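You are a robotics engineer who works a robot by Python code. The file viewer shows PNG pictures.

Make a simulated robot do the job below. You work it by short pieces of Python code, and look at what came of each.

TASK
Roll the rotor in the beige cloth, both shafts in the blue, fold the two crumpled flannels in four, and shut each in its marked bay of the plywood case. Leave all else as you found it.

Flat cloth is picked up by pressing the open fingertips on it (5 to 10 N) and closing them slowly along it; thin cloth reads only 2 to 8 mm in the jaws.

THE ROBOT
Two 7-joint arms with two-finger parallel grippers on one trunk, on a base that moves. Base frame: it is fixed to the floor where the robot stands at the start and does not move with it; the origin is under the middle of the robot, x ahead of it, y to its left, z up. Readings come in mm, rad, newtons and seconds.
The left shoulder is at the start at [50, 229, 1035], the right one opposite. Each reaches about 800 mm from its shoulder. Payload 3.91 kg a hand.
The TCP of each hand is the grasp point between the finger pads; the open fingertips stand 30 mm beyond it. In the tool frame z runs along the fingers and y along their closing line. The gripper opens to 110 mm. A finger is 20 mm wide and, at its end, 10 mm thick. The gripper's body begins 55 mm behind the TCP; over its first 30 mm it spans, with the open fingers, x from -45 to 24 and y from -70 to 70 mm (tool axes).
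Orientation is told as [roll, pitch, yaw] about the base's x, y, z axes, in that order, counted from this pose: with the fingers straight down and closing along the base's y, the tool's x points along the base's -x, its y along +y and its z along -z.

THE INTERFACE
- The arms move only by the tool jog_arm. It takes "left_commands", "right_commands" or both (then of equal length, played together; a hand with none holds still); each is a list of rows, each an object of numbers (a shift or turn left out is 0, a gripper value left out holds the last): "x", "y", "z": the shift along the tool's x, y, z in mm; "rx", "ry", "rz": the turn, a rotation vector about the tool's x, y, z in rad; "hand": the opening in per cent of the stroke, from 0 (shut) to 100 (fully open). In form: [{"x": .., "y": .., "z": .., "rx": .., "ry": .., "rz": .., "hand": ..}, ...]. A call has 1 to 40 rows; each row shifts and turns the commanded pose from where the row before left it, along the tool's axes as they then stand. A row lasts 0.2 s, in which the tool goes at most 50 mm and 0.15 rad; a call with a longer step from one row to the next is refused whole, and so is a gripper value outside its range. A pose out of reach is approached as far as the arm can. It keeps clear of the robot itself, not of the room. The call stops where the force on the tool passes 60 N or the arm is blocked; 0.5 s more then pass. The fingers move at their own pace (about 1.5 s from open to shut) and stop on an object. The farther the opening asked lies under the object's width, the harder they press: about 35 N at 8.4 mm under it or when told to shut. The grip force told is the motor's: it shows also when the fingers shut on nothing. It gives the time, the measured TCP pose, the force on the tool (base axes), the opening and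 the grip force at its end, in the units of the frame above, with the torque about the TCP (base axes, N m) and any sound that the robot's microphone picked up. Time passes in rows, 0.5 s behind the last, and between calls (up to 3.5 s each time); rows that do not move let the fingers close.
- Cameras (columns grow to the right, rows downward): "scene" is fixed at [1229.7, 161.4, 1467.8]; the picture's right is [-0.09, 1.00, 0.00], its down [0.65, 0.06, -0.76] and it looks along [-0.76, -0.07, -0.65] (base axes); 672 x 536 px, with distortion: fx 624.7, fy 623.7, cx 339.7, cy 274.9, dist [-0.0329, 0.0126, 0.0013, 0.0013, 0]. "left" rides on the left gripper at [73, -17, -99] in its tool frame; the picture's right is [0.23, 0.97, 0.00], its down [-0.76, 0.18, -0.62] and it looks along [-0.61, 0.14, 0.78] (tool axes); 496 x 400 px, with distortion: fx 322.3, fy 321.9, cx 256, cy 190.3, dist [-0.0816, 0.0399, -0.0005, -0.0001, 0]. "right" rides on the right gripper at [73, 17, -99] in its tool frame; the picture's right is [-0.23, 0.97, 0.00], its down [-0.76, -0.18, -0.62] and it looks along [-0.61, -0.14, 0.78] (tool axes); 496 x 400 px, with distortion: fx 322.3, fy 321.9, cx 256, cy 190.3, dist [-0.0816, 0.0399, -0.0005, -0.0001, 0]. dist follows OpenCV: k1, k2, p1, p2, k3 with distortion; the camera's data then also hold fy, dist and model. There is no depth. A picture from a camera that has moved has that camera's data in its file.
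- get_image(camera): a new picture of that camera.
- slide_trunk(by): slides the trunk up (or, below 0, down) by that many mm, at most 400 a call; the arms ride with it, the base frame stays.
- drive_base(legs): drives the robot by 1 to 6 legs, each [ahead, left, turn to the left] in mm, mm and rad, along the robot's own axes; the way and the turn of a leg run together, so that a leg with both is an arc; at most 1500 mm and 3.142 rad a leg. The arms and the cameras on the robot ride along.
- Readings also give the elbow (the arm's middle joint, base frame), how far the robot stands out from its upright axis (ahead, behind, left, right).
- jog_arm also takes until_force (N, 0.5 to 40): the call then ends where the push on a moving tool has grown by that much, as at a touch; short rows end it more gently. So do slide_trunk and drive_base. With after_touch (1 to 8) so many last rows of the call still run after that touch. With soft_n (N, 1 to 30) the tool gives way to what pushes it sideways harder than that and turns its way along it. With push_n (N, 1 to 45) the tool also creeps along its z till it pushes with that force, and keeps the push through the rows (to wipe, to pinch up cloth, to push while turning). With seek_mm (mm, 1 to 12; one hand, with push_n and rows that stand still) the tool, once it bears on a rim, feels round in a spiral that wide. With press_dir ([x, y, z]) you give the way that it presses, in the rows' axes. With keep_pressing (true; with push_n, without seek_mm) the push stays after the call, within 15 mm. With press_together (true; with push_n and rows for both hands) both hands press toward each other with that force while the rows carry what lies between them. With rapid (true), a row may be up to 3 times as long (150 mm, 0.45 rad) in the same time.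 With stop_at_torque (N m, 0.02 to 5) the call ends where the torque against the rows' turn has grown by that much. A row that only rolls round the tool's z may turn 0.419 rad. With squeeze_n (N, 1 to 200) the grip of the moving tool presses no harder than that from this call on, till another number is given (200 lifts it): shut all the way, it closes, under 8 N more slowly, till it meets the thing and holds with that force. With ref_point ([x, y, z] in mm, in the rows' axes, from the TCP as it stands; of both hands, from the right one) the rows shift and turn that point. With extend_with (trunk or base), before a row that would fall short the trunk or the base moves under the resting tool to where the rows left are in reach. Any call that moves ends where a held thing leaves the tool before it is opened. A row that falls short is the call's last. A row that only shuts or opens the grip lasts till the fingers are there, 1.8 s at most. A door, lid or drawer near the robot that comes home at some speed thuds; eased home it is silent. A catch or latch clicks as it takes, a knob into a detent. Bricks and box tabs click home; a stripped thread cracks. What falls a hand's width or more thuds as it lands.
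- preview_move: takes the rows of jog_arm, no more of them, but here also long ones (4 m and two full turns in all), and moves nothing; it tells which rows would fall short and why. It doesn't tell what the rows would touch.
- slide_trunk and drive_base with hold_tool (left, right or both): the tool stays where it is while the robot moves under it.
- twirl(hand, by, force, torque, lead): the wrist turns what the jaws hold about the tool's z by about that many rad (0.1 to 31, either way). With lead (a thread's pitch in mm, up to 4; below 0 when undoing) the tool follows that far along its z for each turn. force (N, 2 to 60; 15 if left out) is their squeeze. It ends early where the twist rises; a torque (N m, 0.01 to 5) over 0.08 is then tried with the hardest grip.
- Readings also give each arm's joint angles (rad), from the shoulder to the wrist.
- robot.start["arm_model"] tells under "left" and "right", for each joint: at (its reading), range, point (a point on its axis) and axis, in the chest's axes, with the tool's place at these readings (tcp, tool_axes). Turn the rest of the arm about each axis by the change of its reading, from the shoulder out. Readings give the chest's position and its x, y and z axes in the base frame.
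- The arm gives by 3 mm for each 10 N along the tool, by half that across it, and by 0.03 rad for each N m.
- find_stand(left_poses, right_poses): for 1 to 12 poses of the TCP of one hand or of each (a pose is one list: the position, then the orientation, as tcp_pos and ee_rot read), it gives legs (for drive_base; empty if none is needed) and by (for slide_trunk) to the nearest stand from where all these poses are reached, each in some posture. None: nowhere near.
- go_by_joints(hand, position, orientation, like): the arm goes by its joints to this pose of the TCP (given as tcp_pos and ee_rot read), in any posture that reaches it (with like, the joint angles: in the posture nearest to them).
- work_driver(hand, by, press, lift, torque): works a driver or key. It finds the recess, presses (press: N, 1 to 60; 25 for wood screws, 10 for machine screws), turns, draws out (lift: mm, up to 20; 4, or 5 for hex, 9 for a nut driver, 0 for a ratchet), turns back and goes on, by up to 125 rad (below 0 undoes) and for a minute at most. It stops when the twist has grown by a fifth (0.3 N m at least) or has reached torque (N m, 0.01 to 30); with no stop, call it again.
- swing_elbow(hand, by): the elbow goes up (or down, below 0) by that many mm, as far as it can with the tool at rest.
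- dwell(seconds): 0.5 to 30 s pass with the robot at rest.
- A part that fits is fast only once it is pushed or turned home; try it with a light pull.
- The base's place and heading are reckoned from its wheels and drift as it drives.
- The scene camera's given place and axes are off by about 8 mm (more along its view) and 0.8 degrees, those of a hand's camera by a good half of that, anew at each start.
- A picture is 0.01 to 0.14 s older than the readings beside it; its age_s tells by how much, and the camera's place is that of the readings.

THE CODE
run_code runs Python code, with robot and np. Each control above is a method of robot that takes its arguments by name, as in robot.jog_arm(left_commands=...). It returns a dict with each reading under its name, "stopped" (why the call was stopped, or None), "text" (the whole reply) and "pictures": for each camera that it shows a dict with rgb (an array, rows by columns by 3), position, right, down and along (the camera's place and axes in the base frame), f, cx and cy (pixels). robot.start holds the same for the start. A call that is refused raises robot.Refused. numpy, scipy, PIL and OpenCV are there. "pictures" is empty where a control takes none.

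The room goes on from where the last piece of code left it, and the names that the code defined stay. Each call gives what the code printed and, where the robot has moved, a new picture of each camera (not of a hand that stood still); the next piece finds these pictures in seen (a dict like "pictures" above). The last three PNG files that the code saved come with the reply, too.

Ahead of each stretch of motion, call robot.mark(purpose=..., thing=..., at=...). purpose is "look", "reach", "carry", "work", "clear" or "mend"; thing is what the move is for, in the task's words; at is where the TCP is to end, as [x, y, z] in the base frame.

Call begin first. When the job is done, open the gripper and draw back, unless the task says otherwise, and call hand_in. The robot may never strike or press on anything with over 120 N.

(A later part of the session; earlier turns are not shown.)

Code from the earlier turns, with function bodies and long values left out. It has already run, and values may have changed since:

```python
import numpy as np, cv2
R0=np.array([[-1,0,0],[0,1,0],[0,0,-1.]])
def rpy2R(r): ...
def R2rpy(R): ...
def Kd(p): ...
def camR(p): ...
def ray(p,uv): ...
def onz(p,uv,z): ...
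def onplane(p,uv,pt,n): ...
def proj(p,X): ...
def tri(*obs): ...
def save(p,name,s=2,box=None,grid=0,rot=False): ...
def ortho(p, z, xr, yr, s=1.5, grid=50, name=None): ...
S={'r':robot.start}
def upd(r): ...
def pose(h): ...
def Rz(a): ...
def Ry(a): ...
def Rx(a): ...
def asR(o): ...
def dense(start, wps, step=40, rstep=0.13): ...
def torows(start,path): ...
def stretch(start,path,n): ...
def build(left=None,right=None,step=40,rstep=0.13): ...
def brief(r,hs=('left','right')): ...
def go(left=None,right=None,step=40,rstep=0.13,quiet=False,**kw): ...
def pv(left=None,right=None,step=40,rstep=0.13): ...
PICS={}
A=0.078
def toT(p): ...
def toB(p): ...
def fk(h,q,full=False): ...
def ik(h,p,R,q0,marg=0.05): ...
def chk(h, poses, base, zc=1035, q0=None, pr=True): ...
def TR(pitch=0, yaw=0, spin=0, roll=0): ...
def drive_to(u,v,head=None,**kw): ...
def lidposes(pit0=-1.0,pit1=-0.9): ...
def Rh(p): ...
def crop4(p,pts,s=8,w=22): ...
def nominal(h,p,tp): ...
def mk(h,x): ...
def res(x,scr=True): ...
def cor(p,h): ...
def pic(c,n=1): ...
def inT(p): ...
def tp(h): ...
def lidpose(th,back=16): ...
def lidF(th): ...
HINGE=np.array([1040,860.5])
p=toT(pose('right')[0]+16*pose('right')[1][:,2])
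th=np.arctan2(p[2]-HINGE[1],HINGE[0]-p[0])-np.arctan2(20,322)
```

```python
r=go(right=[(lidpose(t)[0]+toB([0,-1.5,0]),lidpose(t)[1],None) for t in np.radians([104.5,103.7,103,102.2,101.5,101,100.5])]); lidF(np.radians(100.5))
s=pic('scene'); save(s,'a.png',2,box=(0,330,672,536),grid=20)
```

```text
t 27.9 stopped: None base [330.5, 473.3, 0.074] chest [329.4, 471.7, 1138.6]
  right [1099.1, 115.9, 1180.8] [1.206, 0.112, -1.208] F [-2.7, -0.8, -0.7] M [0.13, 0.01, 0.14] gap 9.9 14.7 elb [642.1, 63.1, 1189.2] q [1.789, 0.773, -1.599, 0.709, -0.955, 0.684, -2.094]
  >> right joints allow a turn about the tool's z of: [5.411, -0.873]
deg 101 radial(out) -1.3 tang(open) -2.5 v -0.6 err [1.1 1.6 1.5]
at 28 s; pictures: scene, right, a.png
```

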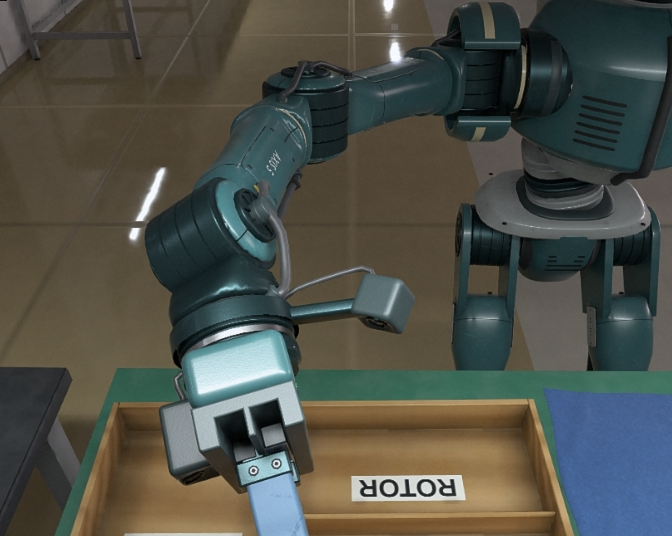

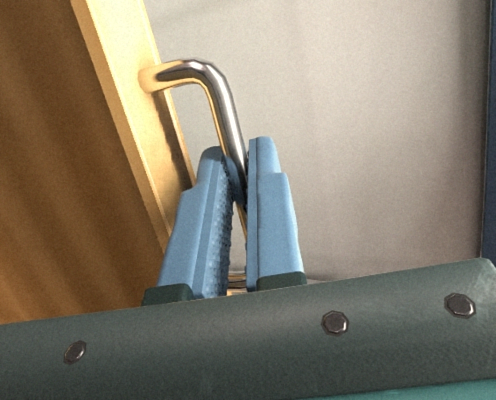

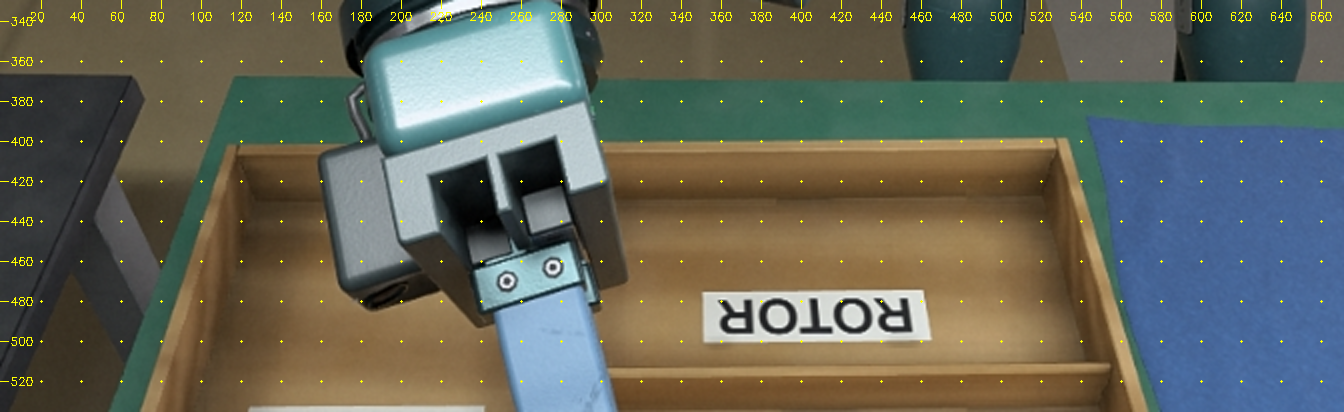

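```python
LIDREL=pose('right')
p,R=pose('right')
robot.mark(purpose='clear',thing='handle of the plywood case lid',at=list(map(float,p-70*R[:,2])))
r=upd(robot.jog_arm(right_commands=[{'hand':17}]))
r=go(right=[(p-15*R[:,2],R,None,2),(p-70*R[:,2],R,None,2)])
WL=[(toB([720,700,1110]),TR(0),100)]
WR=[(toB([900,80,1190]),TR(-0.7,0,0.9),60),(toB([730,120,1140]),TR(0,-0.1),100)]
pv(WL,WR)
```

```text
t 30.1 stopped: None base [330.6, 473.3, 0.074] chest [330.3, 471.8, 1138.1]
  right [1039.9, 89.7, 1204.9] [1.206, 0.112, -1.206] F [0.4, -0.3, -0.4] M [0.06, -0.05, 0.08] gap 18.7 0.1 elb [584.8, 8.0, 1199.9] q [1.937, 1.016, -1.717, 1.052, -1.025, 0.668, -1.932]
  >> right joints allow a turn about the tool's z of: [5.411, -1.047]
rows 16 | every row is in reach
at 30 s; pictures: scene, right
```

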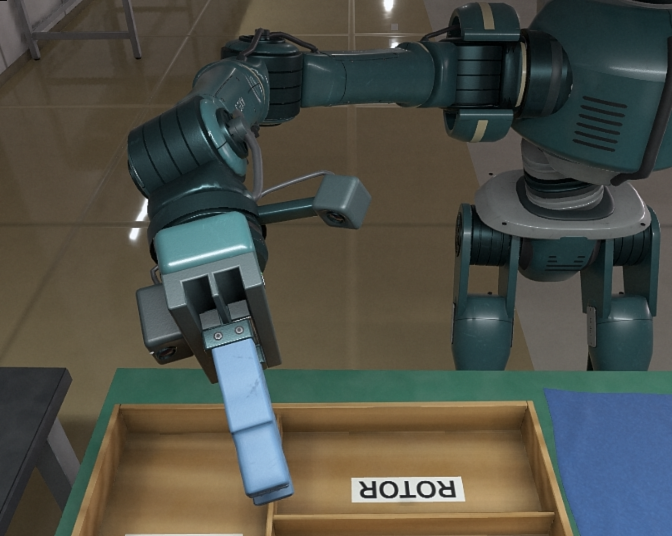

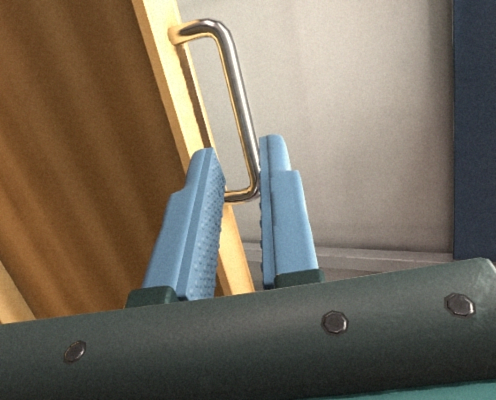

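```python
PICS['R7']=pic('right')
robot.mark(purpose='reach',thing='rotor',at=list(map(float,toB([860,980,900]))))
r=go(WL,WR,step=45)
PICS['R8']=pic('right',3);PICS['L8']=pic('left',3);PICS['S8']=pic('scene')
ortho(inT(PICS['R8']),860,(700,1100),(-260,340),s=2,name='a.png');
ortho(inT(PICS['L8']),806,(620,1100),(300,1150),s=1.5,name='b.png');
```

```text
t 33.9 stopped: None base [330.5, 473.3, 0.074] chest [329.9, 471.6, 1139.8]
  left [662.4, 754.9, 1110.4] [-0.001, -0.002, 0.079] F [0.2, -0.1, 0.2] M [0.01, 0.03, -0.01] gap 110.2 0.0 elb [461.0, 974.0, 1257.1] q [2.398, 1.065, -1.974, 2.079, -1.077, 1.681, -2.176]
  right [718.1, 176.4, 1141.0] [0.002, 0.002, -0.025] F [-0.1, -0.1, 0.3] M [0.02, -0.01, 0.0] gap 110.2 0.1 elb [513.0, -23.0, 1239.0] q [2.429, 1.173, -1.95, 1.929, -1.119, 1.854, -2.283]
  >> left joints allow a turn about the tool's z of: [0.873, -5.236]
  >> right joints allow a turn about the tool's z of: [5.411, -0.698]
at 34 s; pictures: scene, right, left, a.png, b.png
```

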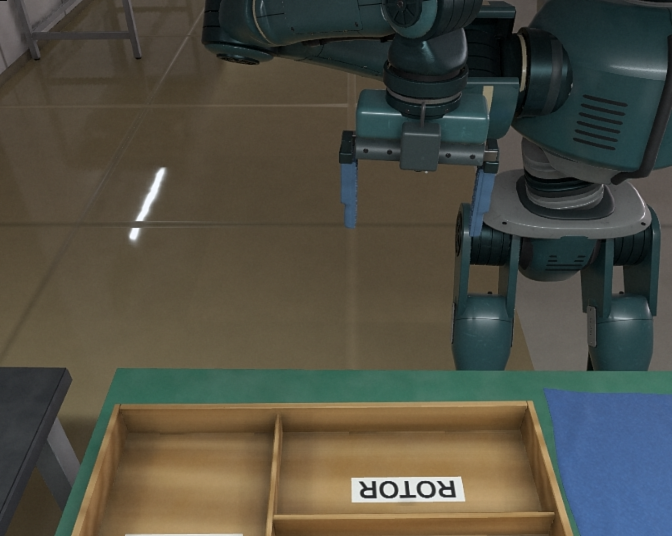

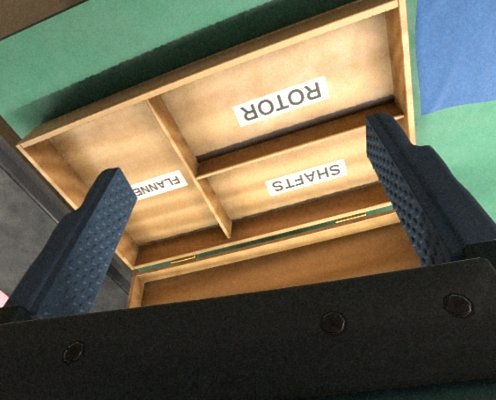

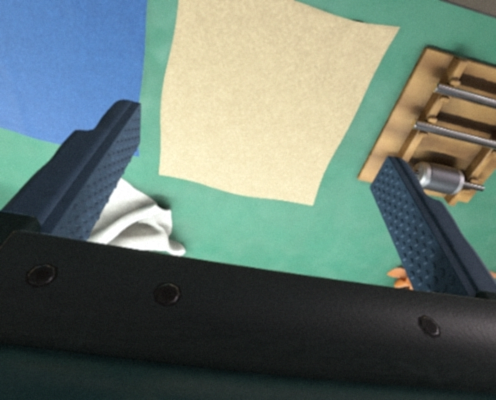

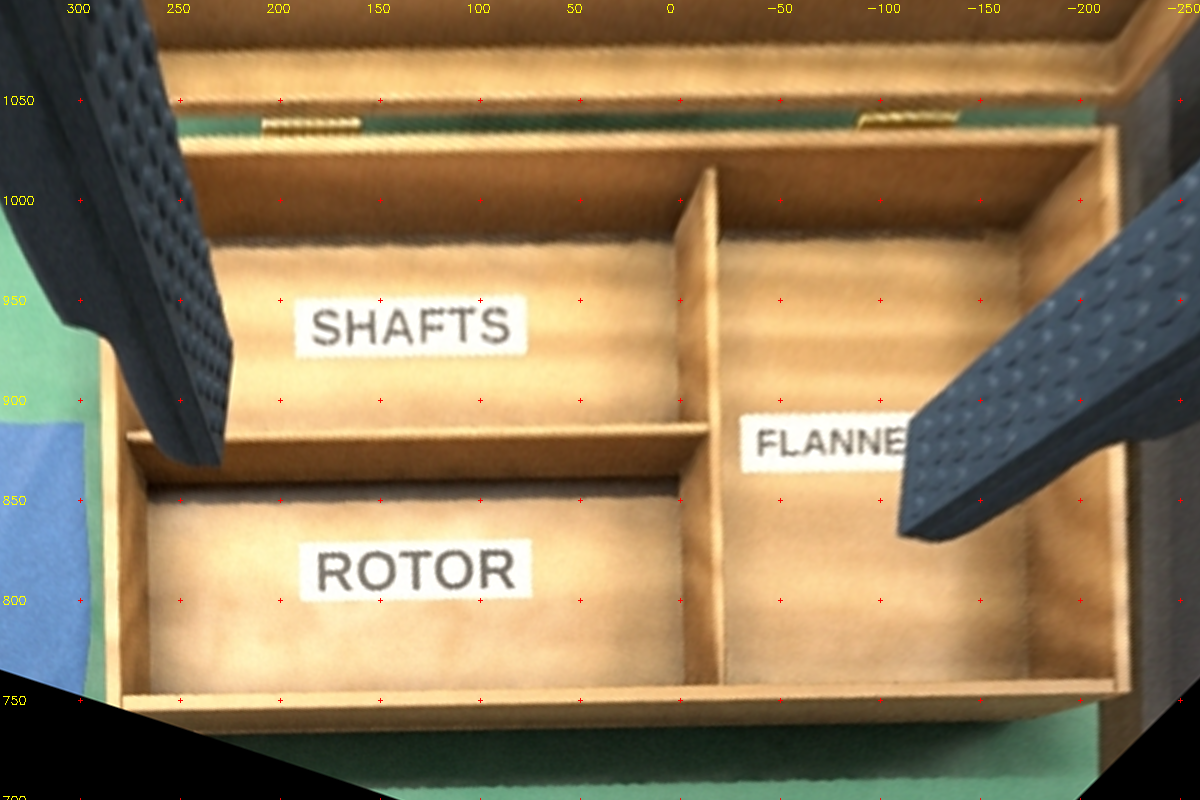

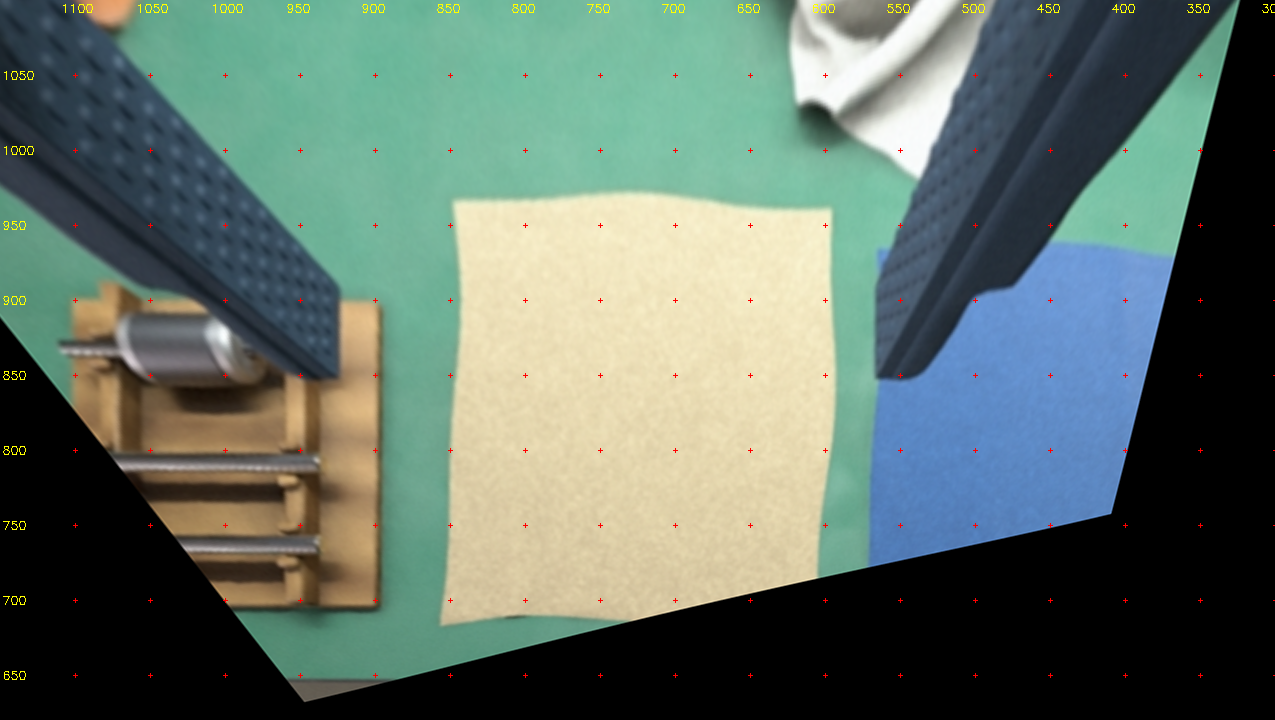

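```python
r=drive_to(366,735)
PICS['R9']=pic('right',3);PICS['L9']=pic('left',3)
save(PICS['L9'],'a.png',4,box=(120,0,420,200),grid=20)
ortho(inT(PICS['R9']),806,(620,1250),(250,900),s=1.6,name='b.png');
ortho(inT(PICS['L9']),835,(660,950),(850,1150),s=3.5,name='c.png');
```

```text
t 37.1 stopped: None base [310.4, 762.9, 0.086] chest [308.7, 763.1, 1139.9]
  left [638.9, 1048.0, 1110.5] [-0.002, -0.002, 0.085] F [0.1, -0.2, 0.1] M [0.02, 0.01, 0.0] gap 110.2 0.0 elb [436.0, 1266.9, 1257.1] q [2.398, 1.063, -1.972, 2.079, -1.075, 1.679, -2.176]
  right [699.7, 471.2, 1140.9] [0.002, 0.001, -0.016] F [0.0, 0.0, 0.0] M [0.01, 0.0, 0.0] gap 110.2 0.0 elb [496.0, 270.0, 1239.1] q [2.429, 1.171, -1.95, 1.927, -1.119, 1.852, -2.283]
base T [368.9 736.4   0. ] stands [420.0, 300.0, 560.0, 580.0]
at 37 s; pictures: scene, right, left, a.png, b.png, c.png
```

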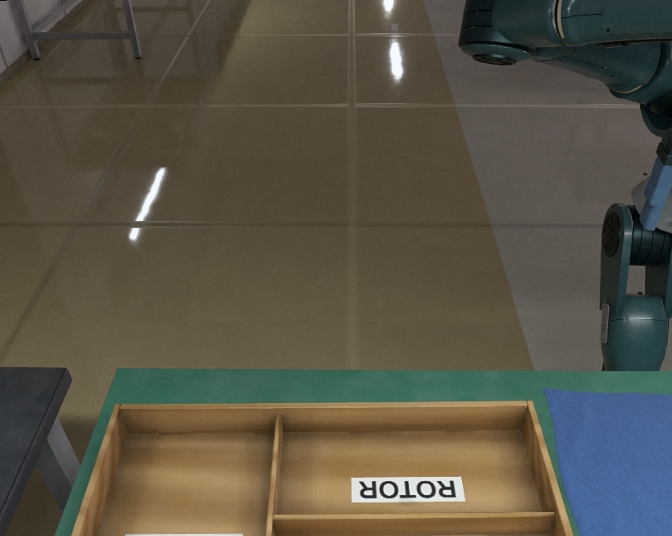

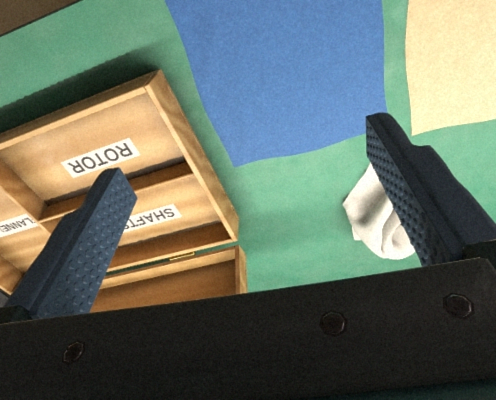

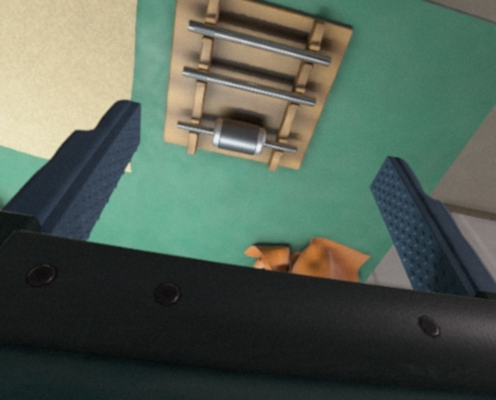

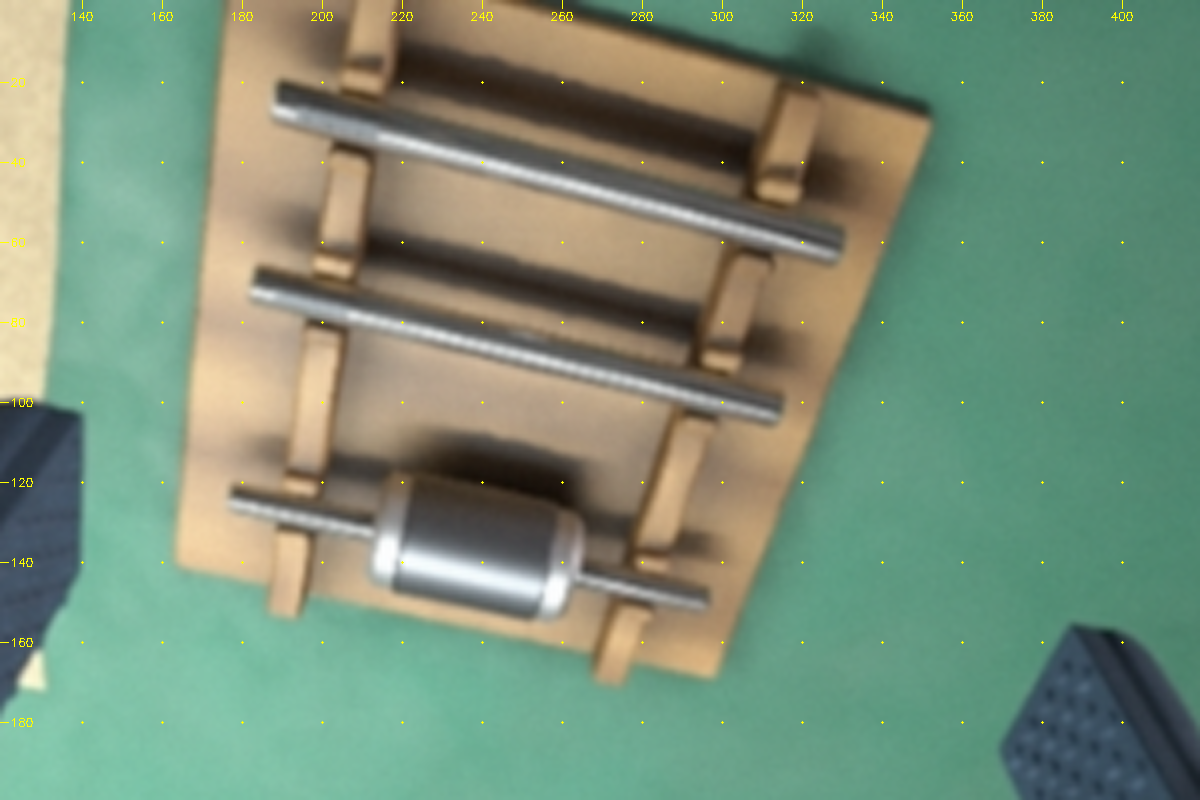

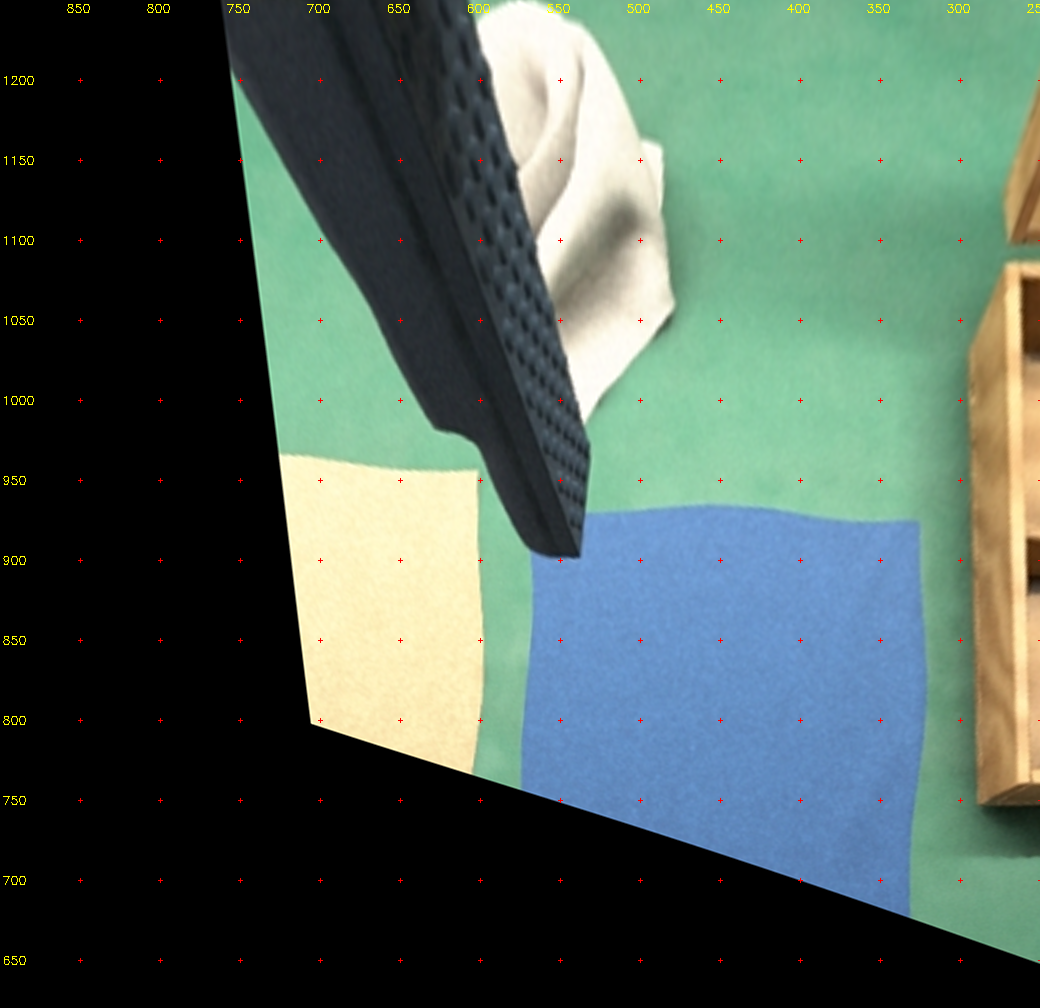

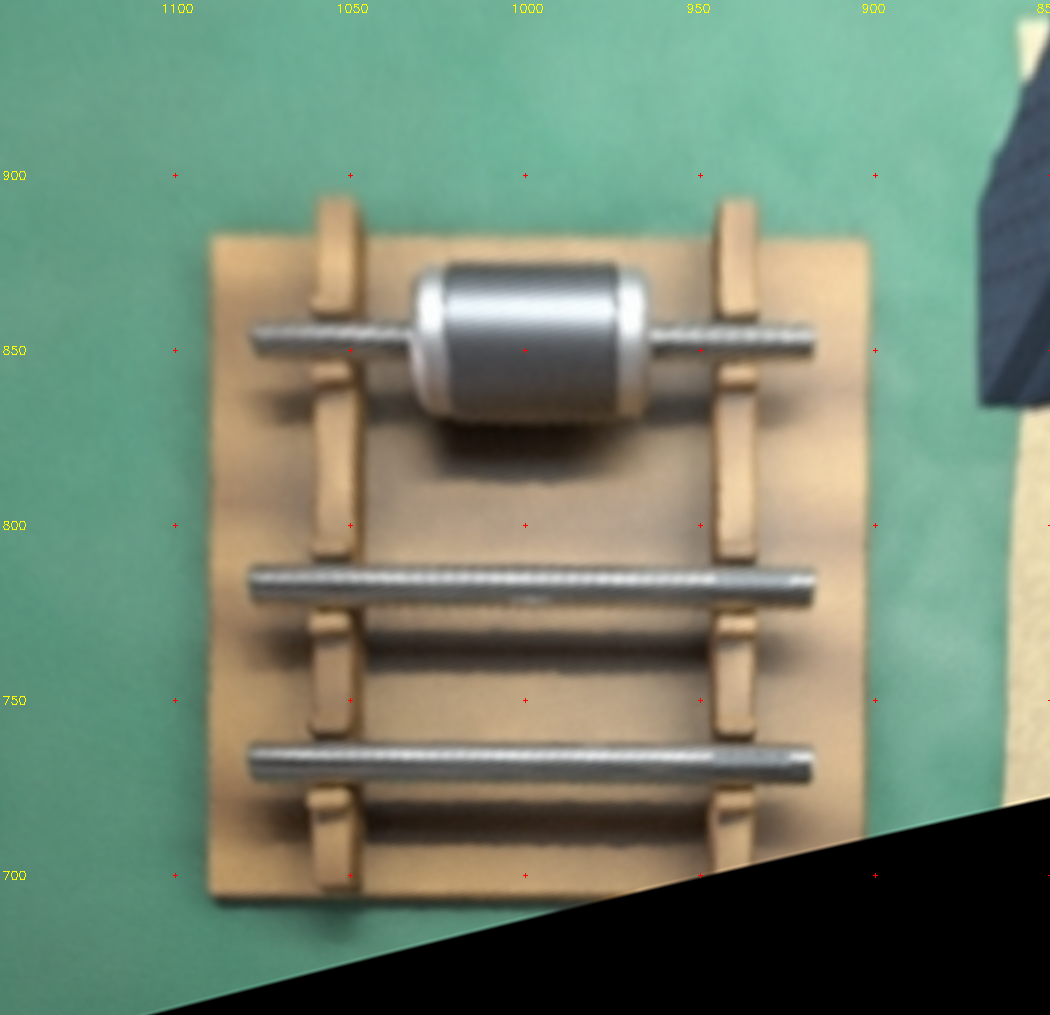

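```python
L8=inT(PICS['L8']);L9=inT(PICS['L9']);R9=inT(PICS['R9']);R8=inT(PICS['R8'])
save(L8,'a.png',6,box=(340,10,496,220),grid=10)
print('beige far-left',tri((L8,(313.5,205.5)),(L9,(131,171.5))))
print('beige far-right',tri((L8,(160,174.5)),(R9,(412,135))))
print('rack far-right',tri((L8,(358.5,179)),(L9,(163.5,141))))
print('s1',tri((L8,(437,89)),(L9,(188.5,24.5))),'s2',tri((L8,(416,127)),(L9,(182.5,70))),'rot',tri((L8,(484,188)),(L9,(296.5,149.5))))
for z in (835,840,845):
    print(z,[onz(L9,uv,z).round(1) for uv in ((188.5,24.5),(330,61),(182.5,70),(315,102),(177,123.5),(296.5,149.5))])
```

```text
beige far-left (array([966.9, 850.1, 805.2]), [0.0, 0.0])
beige far-right (array([951.6, 600. , 814.7]), [1.7, 1.7])
rack far-right (array([895.8, 897.6, 811. ]), [0.8, 0.8])
s1 (array([730.6, 918.9, 839.1]), [0.4, 0.4]) s2 (array([780.3, 918.2, 841.8]), [1.3, 1.3]) rot (array([ 850.2, 1076.7,  837.4]), [0.8, 0.8])
835 [array([731.2, 918.3, 835. ]), array([ 731.7, 1078.5,  835. ]), array([781.4, 917.2, 835. ]), array([ 782.5, 1078.7,  835. ]), array([851.6, 917.4, 835. ]), array([ 852.4, 1077.5,  835. ])]
840 [array([730., 919., 840.]), array([ 730.5, 1077.1,  840. ]), array([779.6, 918. , 840. ]), array([ 780.6, 1077.3,  840. ]), array([848.8, 918.2, 840. ]), array([ 849.6, 1076.1,  840. ])]
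845 [array([728.8, 919.7, 845. ]), array([ 729.3, 1075.7,  845. ]), array([777.8, 918.7, 845. ]), array([ 778.8, 1075.9,  845. ]), array([846. , 918.9, 845. ]), array([ 846.9, 1074.7,  845. ])]
at 37 s; pictures: a.png
```

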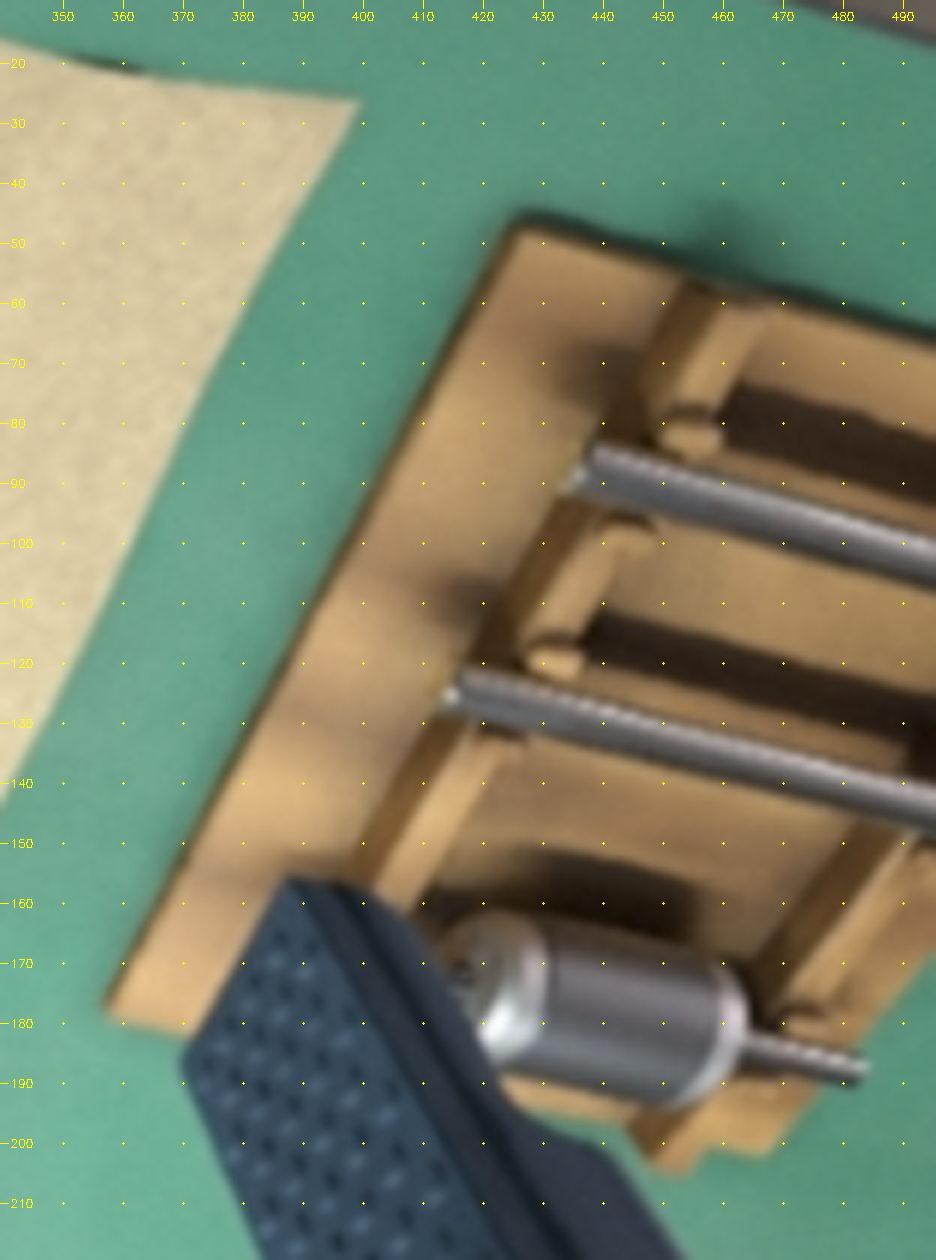

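```python
ZT=805.5
def Y(deg,pitch=0): return Rz(A)@Ry(pitch)@Rz(np.radians(deg))@R0
def W(u,v,z,R=None,g=None,n=None): return (toB([u,v,z]),R,g,n)
bs=S['r']['robot x, y, heading']
wl=[W(780,997,1030,Y(135)),W(850,997,940,Y(270)),W(850,997,856),W(850,997,930),W(793,724,900),W(793,724,845),W(710,820,836),W(820,820,900),W(960,790,880)]
wr=[W(720,480,1060,Y(-135)),W(720,520,980,Y(-270)),W(710,630,836),W(820,630,900),W(960,660,880)]
pv(left=wl); pv(right=wr)
for h,w in (('left',wl),('right',wr)):
    D=dense(pose(h),w,1e4,0.8); chk(h,[(p,R) for p,R,g in D],bs,1140)
```

```text
rows 65 | every row is in reach
rows 50 | every row is in reach
[ 659. 1050. 1084.] 0.0 [ 2.4   1.02 -2.09  2.06 -1.12  1.58 -1.44] elb [ 445. 1261. 1263.]
[ 680. 1052. 1057.] 0.0 [ 2.39  0.97 -2.2   2.01 -1.15  1.47 -0.7 ] elb [ 456. 1253. 1270.]
[ 700. 1055. 1030.] 0.0 [ 2.38  0.9  -2.31  1.96 -1.15  1.35  0.04] elb [ 471. 1241. 1278.]
[ 723. 1057. 1000.] 0.0 [ 2.34  0.81 -2.42  1.89 -1.14  1.22  0.77] elb [ 492. 1224. 1286.]
[ 746. 1058.  970.] 0.0 [ 2.3   0.7  -2.52  1.8  -1.09  1.09  1.49] elb [ 517. 1203. 1290.]
[ 770. 1060.  940.] 0.0 [ 2.19  0.65 -2.52  1.69 -1.08  1.04  2.24] elb [ 541. 1191. 1274.]
[ 770. 1060.  856.] 0.0 [ 1.98  0.63 -2.52  1.65 -1.21  0.89  2.29] elb [ 568. 1188. 1229.]
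[ 770. 1060.  930.] 0.0 [ 2.15  0.67 -2.48  1.69 -1.13  1.05  2.26] elb [ 543. 1196. 1263.]
[734. 784. 900.] 0.0 [ 2.02 -0.   -2.28  1.62 -1.04  0.92  2.83] elb [ 626. 1004. 1263.]
[734. 784. 845.] 0.0 [ 1.91 -0.05 -2.35  1.57 -1.1   0.83  2.86] elb [ 638.  991. 1231.]
[644. 873. 836.] 22.1 [ 2.06  0.13 -2.52  2.   -1.23  0.63  2.95] elb [ 617. 1049. 1272.]
[754. 881. 900.] 0.0 [ 2.07  0.22 -2.4   1.71 -1.05  0.88  2.65] elb [ 611. 1073. 1272.]
[896. 862. 880.] 0.0 [ 1.72 -0.02 -2.29  0.82 -0.93  1.18  2.22] elb [ 649. 1001. 1173.]
[ 693.  492. 1114.] 0.0 [ 2.45  1.16 -2.03  2.03 -1.12  1.75 -1.46] elb [ 499.  271. 1242.]
[ 687.  513. 1087.] 0.0 [ 2.47  1.13 -2.12  2.11 -1.13  1.63 -0.64] elb [ 504.  276. 1249.]
[ 680.  535. 1060.] 0.0 [ 2.48  1.07 -2.21  2.17 -1.14  1.51  0.17] elb [ 512.  285. 1261.]
[ 679.  548. 1033.] 0.0 [ 2.48  1.   -2.32  2.21 -1.17  1.38  0.99] elb [ 522.  297. 1273.]
[ 678.  561. 1007.] 0.0 [ 2.48  0.91 -2.42  2.23 -1.18  1.23  1.81] elb [ 534.  314. 1289.]
[677. 575. 980.] 0.0 [ 2.47  0.8  -2.52  2.24 -1.2   1.07  2.64] elb [ 550.  339. 1306.]
[659. 683. 836.] 24.1 [ 2.04  0.27 -2.52  2.05 -1.33  0.68  2.95] elb [ 661.  492. 1263.]
[768. 692. 900.] 0.0 [ 2.06  0.33 -2.39  1.76 -1.13  0.91  2.66] elb [ 656.  476. 1267.]
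[906. 733. 880.] 0.0 [ 1.73  0.08 -2.26  0.92 -0.99  1.17  2.23] elb [ 688.  556. 1178.]
at 37 s; pictures: scene
```

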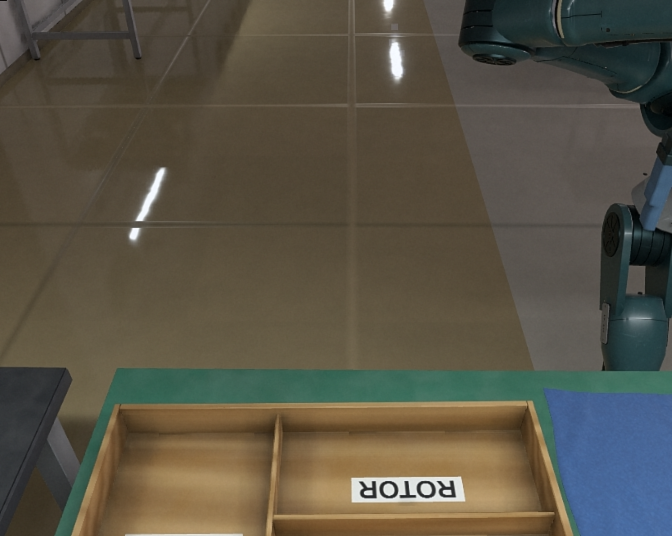

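```python
wl2=wl+[W(793,724,850,Y(270,-0.55)),W(830,724,850,Y(270,0.6)),W(900,724,850,Y(270,0.6))]
for zc in (1040,1080):
    print(zc); D=dense(pose('left'),wl2,1e4,1.6); chk('left',[(p,R) for p,R,g in D],bs,zc)
```

```text
1040
[ 669. 1051. 1070.] 0.0 [ 2.57  0.91 -2.1   1.85 -0.95  1.71 -1.14] elb [ 440. 1238. 1207.]
[ 700. 1055. 1030.] 0.0 [ 2.61  0.81 -2.34  1.82 -0.93  1.51 -0.08] elb [ 448. 1219. 1226.]
[ 735. 1057.  985.] 0.0 [ 2.56  0.68 -2.52  1.75 -0.88  1.32  1.  ] elb [ 474. 1193. 1238.]
[ 770. 1060.  940.] 0.0 [ 2.4   0.63 -2.52  1.65 -0.92  1.23  2.15] elb [ 510. 1183. 1220.]
[ 770. 1060.  856.] 0.0 [ 2.23  0.65 -2.52  1.69 -1.06  1.07  2.22] elb [ 536. 1191. 1182.]
[ 770. 1060.  930.] 0.0 [ 2.36  0.66 -2.47  1.66 -0.97  1.24  2.18] elb [ 514. 1191. 1208.]
[734. 784. 900.] 0.0 [ 2.25  0.03 -2.23  1.62 -0.8   1.06  2.7 ] elb [ 589. 1010. 1225.]
[734. 784. 845.] 0.0 [ 2.16 -0.02 -2.3   1.63 -0.87  0.94  2.74] elb [ 606.  998. 1202.]
[644. 873. 836.] 0.0 [ 2.37  0.18 -2.45  2.14 -1.01  0.7   2.89] elb [ 562. 1058. 1248.]
[754. 881. 900.] 0.0 [ 2.28  0.25 -2.35  1.71 -0.85  1.05  2.53] elb [ 573. 1078. 1228.]
[896. 862. 880.] 0.0 [ 1.92 -0.01 -2.31  0.86 -0.8   1.31  2.19] elb [ 637. 1002. 1133.]
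[734. 784. 850.] 49.7 [ 2.62 -0.35 -2.52  1.89 -0.84  0.43  2.95] elb [ 507.  892. 1281.]
[771. 786. 850.] 0.0 [ 1.82 -0.16 -2.34  0.83 -0.41  1.67  2.25] elb [ 643.  957. 1100.]
[841. 792. 850.] 24.0 [ 1.59 -0.35 -2.52  0.16 -0.36  1.96  2.05] elb [ 637.  904. 1029.]
1080
[ 669. 1051. 1070.] 0.0 [ 2.51  0.95 -2.12  1.94 -1.02  1.63 -1.11] elb [ 443. 1247. 1230.]
[ 700. 1055. 1030.] 0.0 [ 2.52  0.85 -2.33  1.89 -1.01  1.44 -0.03] elb [ 457. 1229. 1248.]
[ 735. 1057.  985.] 0.0 [ 2.48  0.71 -2.52  1.8  -0.96  1.24  1.05] elb [ 485. 1201. 1263.]
[ 770. 1060.  940.] 0.0 [ 2.32  0.64 -2.52  1.68 -0.98  1.15  2.18] elb [ 522. 1188. 1243.]
[ 770. 1060.  856.] 0.0 [ 2.13  0.65 -2.52  1.69 -1.12  1.    2.25] elb [ 548. 1191. 1202.]
[ 770. 1060.  930.] 0.0 [ 2.28  0.67 -2.47  1.69 -1.04  1.16  2.21] elb [ 525. 1195. 1231.]
[734. 784. 900.] 0.0 [ 2.16  0.02 -2.24  1.63 -0.9   1.    2.76] elb [ 605. 1008. 1242.]
[734. 784. 845.] 0.0 [ 2.07 -0.03 -2.32  1.62 -0.96  0.89  2.79] elb [ 620.  996. 1215.]
[644. 873. 836.] 1.5 [ 2.28  0.11 -2.52  2.12 -1.1   0.6   2.95] elb [ 583. 1038. 1270.]
[754. 881. 900.] 0.0 [ 2.22  0.22 -2.39  1.72 -0.9   0.96  2.57] elb [ 587. 1073. 1252.]
[896. 862. 880.] 0.0 [ 1.85 -0.02 -2.33  0.86 -0.82  1.24  2.2 ] elb [ 642. 1001. 1153.]
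[734. 784. 850.] 72.2 [ 2.49 -0.35 -2.52  1.81 -0.9   0.48  2.95] elb [ 538.  894. 1298.]
[771. 786. 850.] 0.0 [ 1.72 -0.17 -2.33  0.79 -0.47  1.63  2.24] elb [ 647.  956. 1112.]
[841. 792. 850.] 26.6 [ 1.49 -0.34 -2.09  0.13 -0.83  1.93  2.05] elb [ 635.  901. 1046.]
at 37 s; pictures: none, as the robot has not moved
```

```python
robot.mark(purpose='reach',thing='rotor',at=list(map(float,toB([850,997,856]))))
r=upd(robot.slide_trunk(by=-80))
Robs=Rz(A)@Rx(0.25)@Rz(np.radians(90))@R0
wl=[W(850,997,930,Y(90),58)]
wr=[W(760,480,1040,Y(-135),40),W(790,520,1020,Robs,40)]
pv(wl,wr,48,0.148)
```

```text
rows 32 | every row is in reach
at 39 s; pictures: scene, right, left
```

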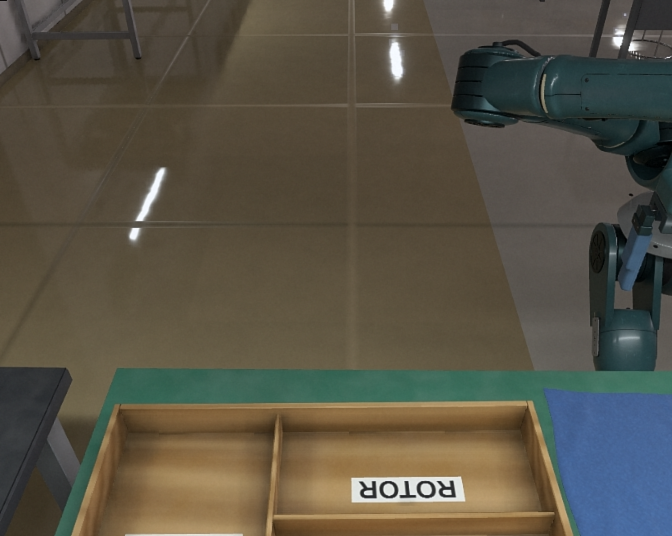

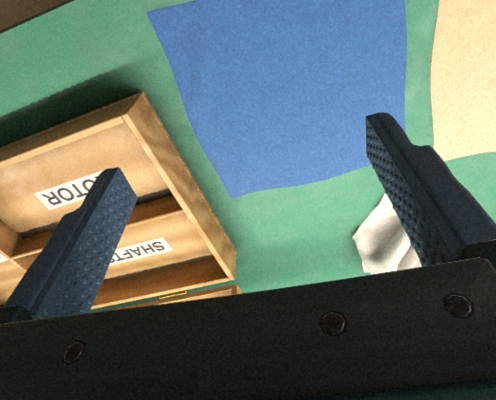

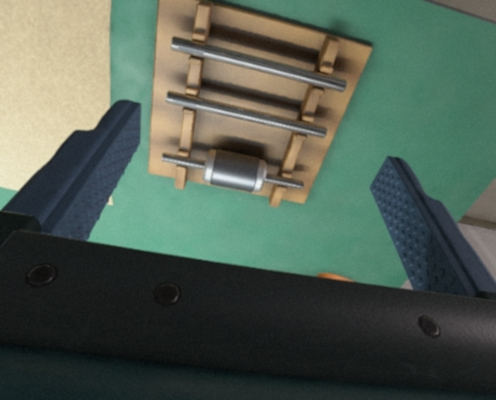

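```python
PICS['L10']=pic('left',2);PICS['R10']=pic('right',2)
r=go(wl,wr,48,0.148)
PICS['L11']=pic('left',2);PICS['R11']=pic('right',2)
L11=inT(PICS['L11']);R11=inT(PICS['R11'])
ortho(L11,838,(690,920),(920,1100),s=4,grid=20,name='a.png');
ortho(R11,ZT,(620,1100),(500,1150),s=1.6,name='b.png');
```

```text
t 45.5 stopped: None base [310.4, 763.2, 0.086] chest [308.7, 763.8, 1059.8]
  left [769.8, 1060.3, 927.9] [0.0, 0.0, 1.649] F [0.0, -0.1, 0.1] M [0.01, 0.01, 0.0] gap 63.6 0.1 elb [521.9, 1223.1, 1169.0] q [2.115, 0.799, -2.15, 1.67, -1.211, 1.379, -0.848]
  right [747.0, 580.3, 1018.8] [0.0, -0.249, 1.644] F [0.2, -0.2, -0.2] M [0.04, 0.04, 0.02] gap 43.2 0.1 elb [542.0, 317.1, 1202.1] q [2.403, 0.913, -2.173, 1.85, -0.913, 1.368, 2.339]
  >> left joints allow a turn about the tool's z of: [2.094, -3.84]
  >> right joints allow a turn about the tool's z of: [0.873, -5.411]
at 45 s; pictures: scene, right, left, a.png, b.png
```

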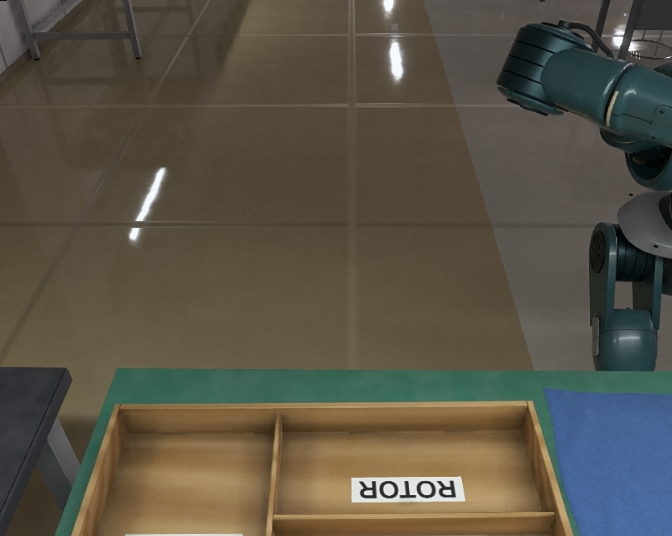

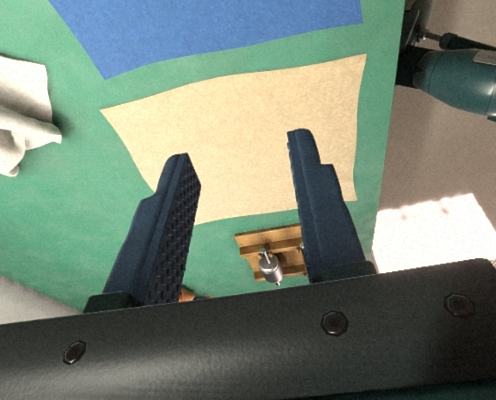

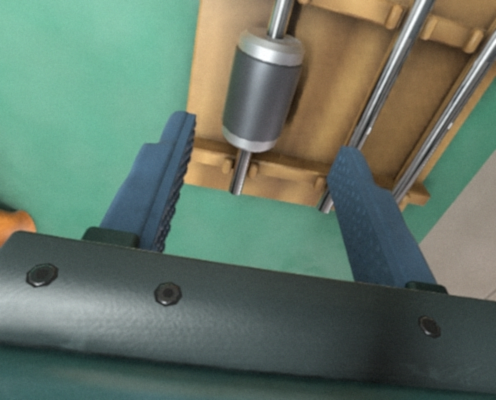

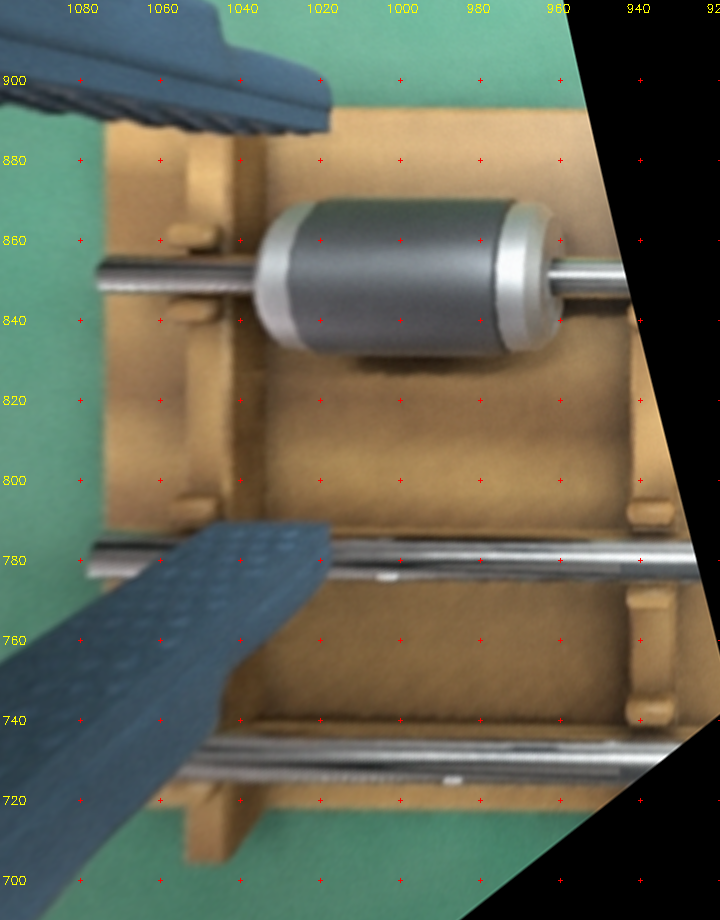

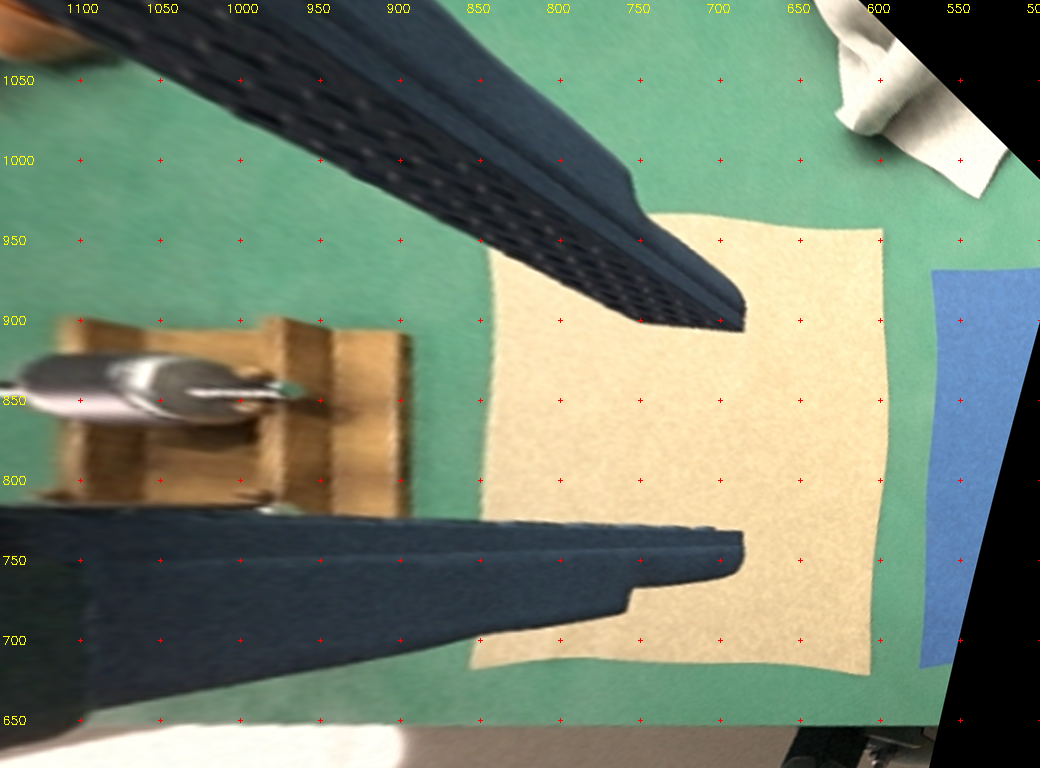

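```python
r=go([W(851,997,875,Y(90),54),W(851,997,855,Y(90),None,2)])
r=upd(robot.jog_arm(left_commands=[{'hand':0}],squeeze_n=30)); brief(r,['left'])
if 33<r['left_finger_gap']<42:
    robot.mark(purpose='carry',thing='rotor onto the beige cloth',at=list(map(float,toB([808,724,844]))))
    r=go([W(851,997,870,Y(90),None,2),W(850,985,900),W(840,920,910),W(815,760,900),W(808,724,870),W(808,724,854,None,None,2)],step=45)
```

```text
t 46.7 stopped: None base [310.4, 763.2, 0.086] chest [308.8, 763.7, 1060.5]
  left [770.5, 1060.3, 854.8] [0.0, 0.0, 1.651] F [-0.1, 0.1, 0.0] M [-0.01, 0.01, 0.01] gap 59.8 0.1 elb [536.1, 1225.9, 1131.2] q [1.937, 0.812, -2.131, 1.684, -1.344, 1.264, -0.806]
  >> left joints allow a turn about the tool's z of: [2.094, -3.84]
t 47.8 stopped: None base [310.4, 763.2, 0.086] chest [309.0, 763.8, 1060.4]
  left [770.8, 1060.5, 854.9] [-0.003, 0.0, 1.651] F [2.7, 0.3, 0.0] M [-0.01, -0.01, -0.03] gap 38.4 27.3 elb [535.1, 1227.0, 1132.1] q [1.939, 0.813, -2.133, 1.688, -1.347, 1.26, -0.806]
  >> left_mean force: [1.02, 0.1, 0.16]
  >> right_mean force: [0.29, -0.21, 0.07]
  >> left joints allow a turn about the tool's z of: [2.094, -3.84]
t 51.0 stopped: None base [310.4, 763.2, 0.086] chest [309.2, 763.9, 1059.8]
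  left [748.9, 784.8, 854.4] [0.009, 0.0, 1.649] F [0.0, 0.1, -5.1] M [-0.01, 0.01, 0.0] gap 38.4 27.1 elb [633.9, 1042.9, 1145.1] q [1.876, 0.131, -1.998, 1.559, -1.23, 1.208, -0.279]
  >> left joints allow a turn about the tool's z of: [2.618, -3.665]
at 51 s; pictures: scene, left
```

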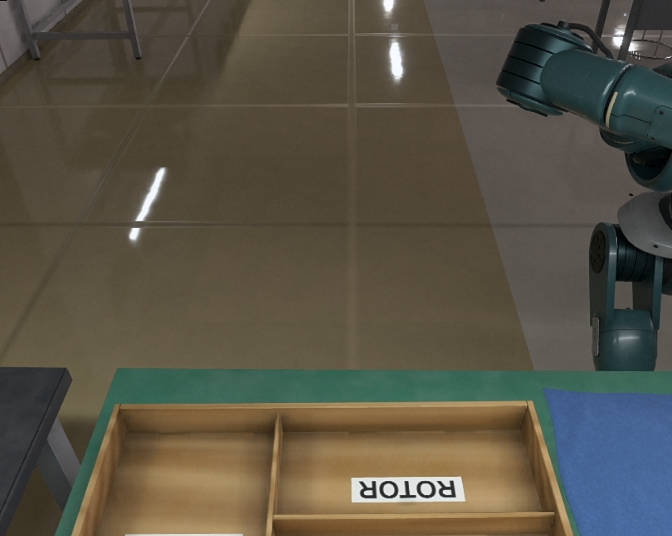

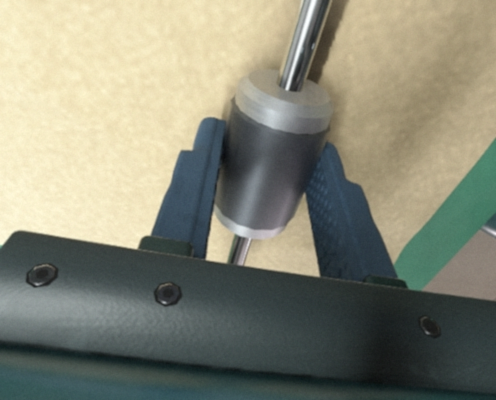

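```python
r=go([W(808,724,836,Y(90),None,9)],until_force=4)
print(tp('left'))
if r['stopped']:
    robot.mark(purpose='clear',thing='rotor',at=list(map(float,toB([808,724,900]))))
    r=upd(robot.jog_arm(left_commands=[{'hand':42}])); brief(r,['left'])
```

```text
t 53.0 stopped: stopped in row 7 (left hand): the force on the tool changed by as much as was asked; the commanded pose now lies on the row's line, as far along as the tool got base [310.4, 763.2, 0.086] chest [309.0, 763.9, 1059.7]
  left [749.0, 784.8, 843.9] [0.002, 0.0, 1.649] F [0.2, -0.1, -4.9] M [0.02, 0.04, 0.0] gap 38.4 27.3 elb [636.1, 1042.2, 1140.0] q [1.862, 0.127, -2.012, 1.562, -1.255, 1.189, -0.267]
  >> left joints allow a turn about the tool's z of: [2.793, -3.665]
  >> stopped in row 7 (left hand): the force on the tool changed by as much as was asked; the commanded pose now lies on the row's line, as far along as the tool got
[807.875 724.051 843.9  ]
t 53.8 stopped: None base [310.4, 763.2, 0.086] chest [308.8, 763.9, 1059.8]
  left [749.3, 784.8, 844.0] [0.0, 0.002, 1.649] F [0.2, -0.1, 0.1] M [0.01, 0.03, -0.01] gap 46.2 0.1 elb [636.1, 1042.2, 1140.0] q [1.861, 0.127, -2.011, 1.56, -1.255, 1.189, -0.269]
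  >> left_mean force: [0.22, -0.08, -1.44]
  >> right_mean force: [0.21, -0.45, 0.0]
  >> left joints allow a turn about the tool's z of: [2.793, -3.665]
at 54 s; pictures: scene, left
```

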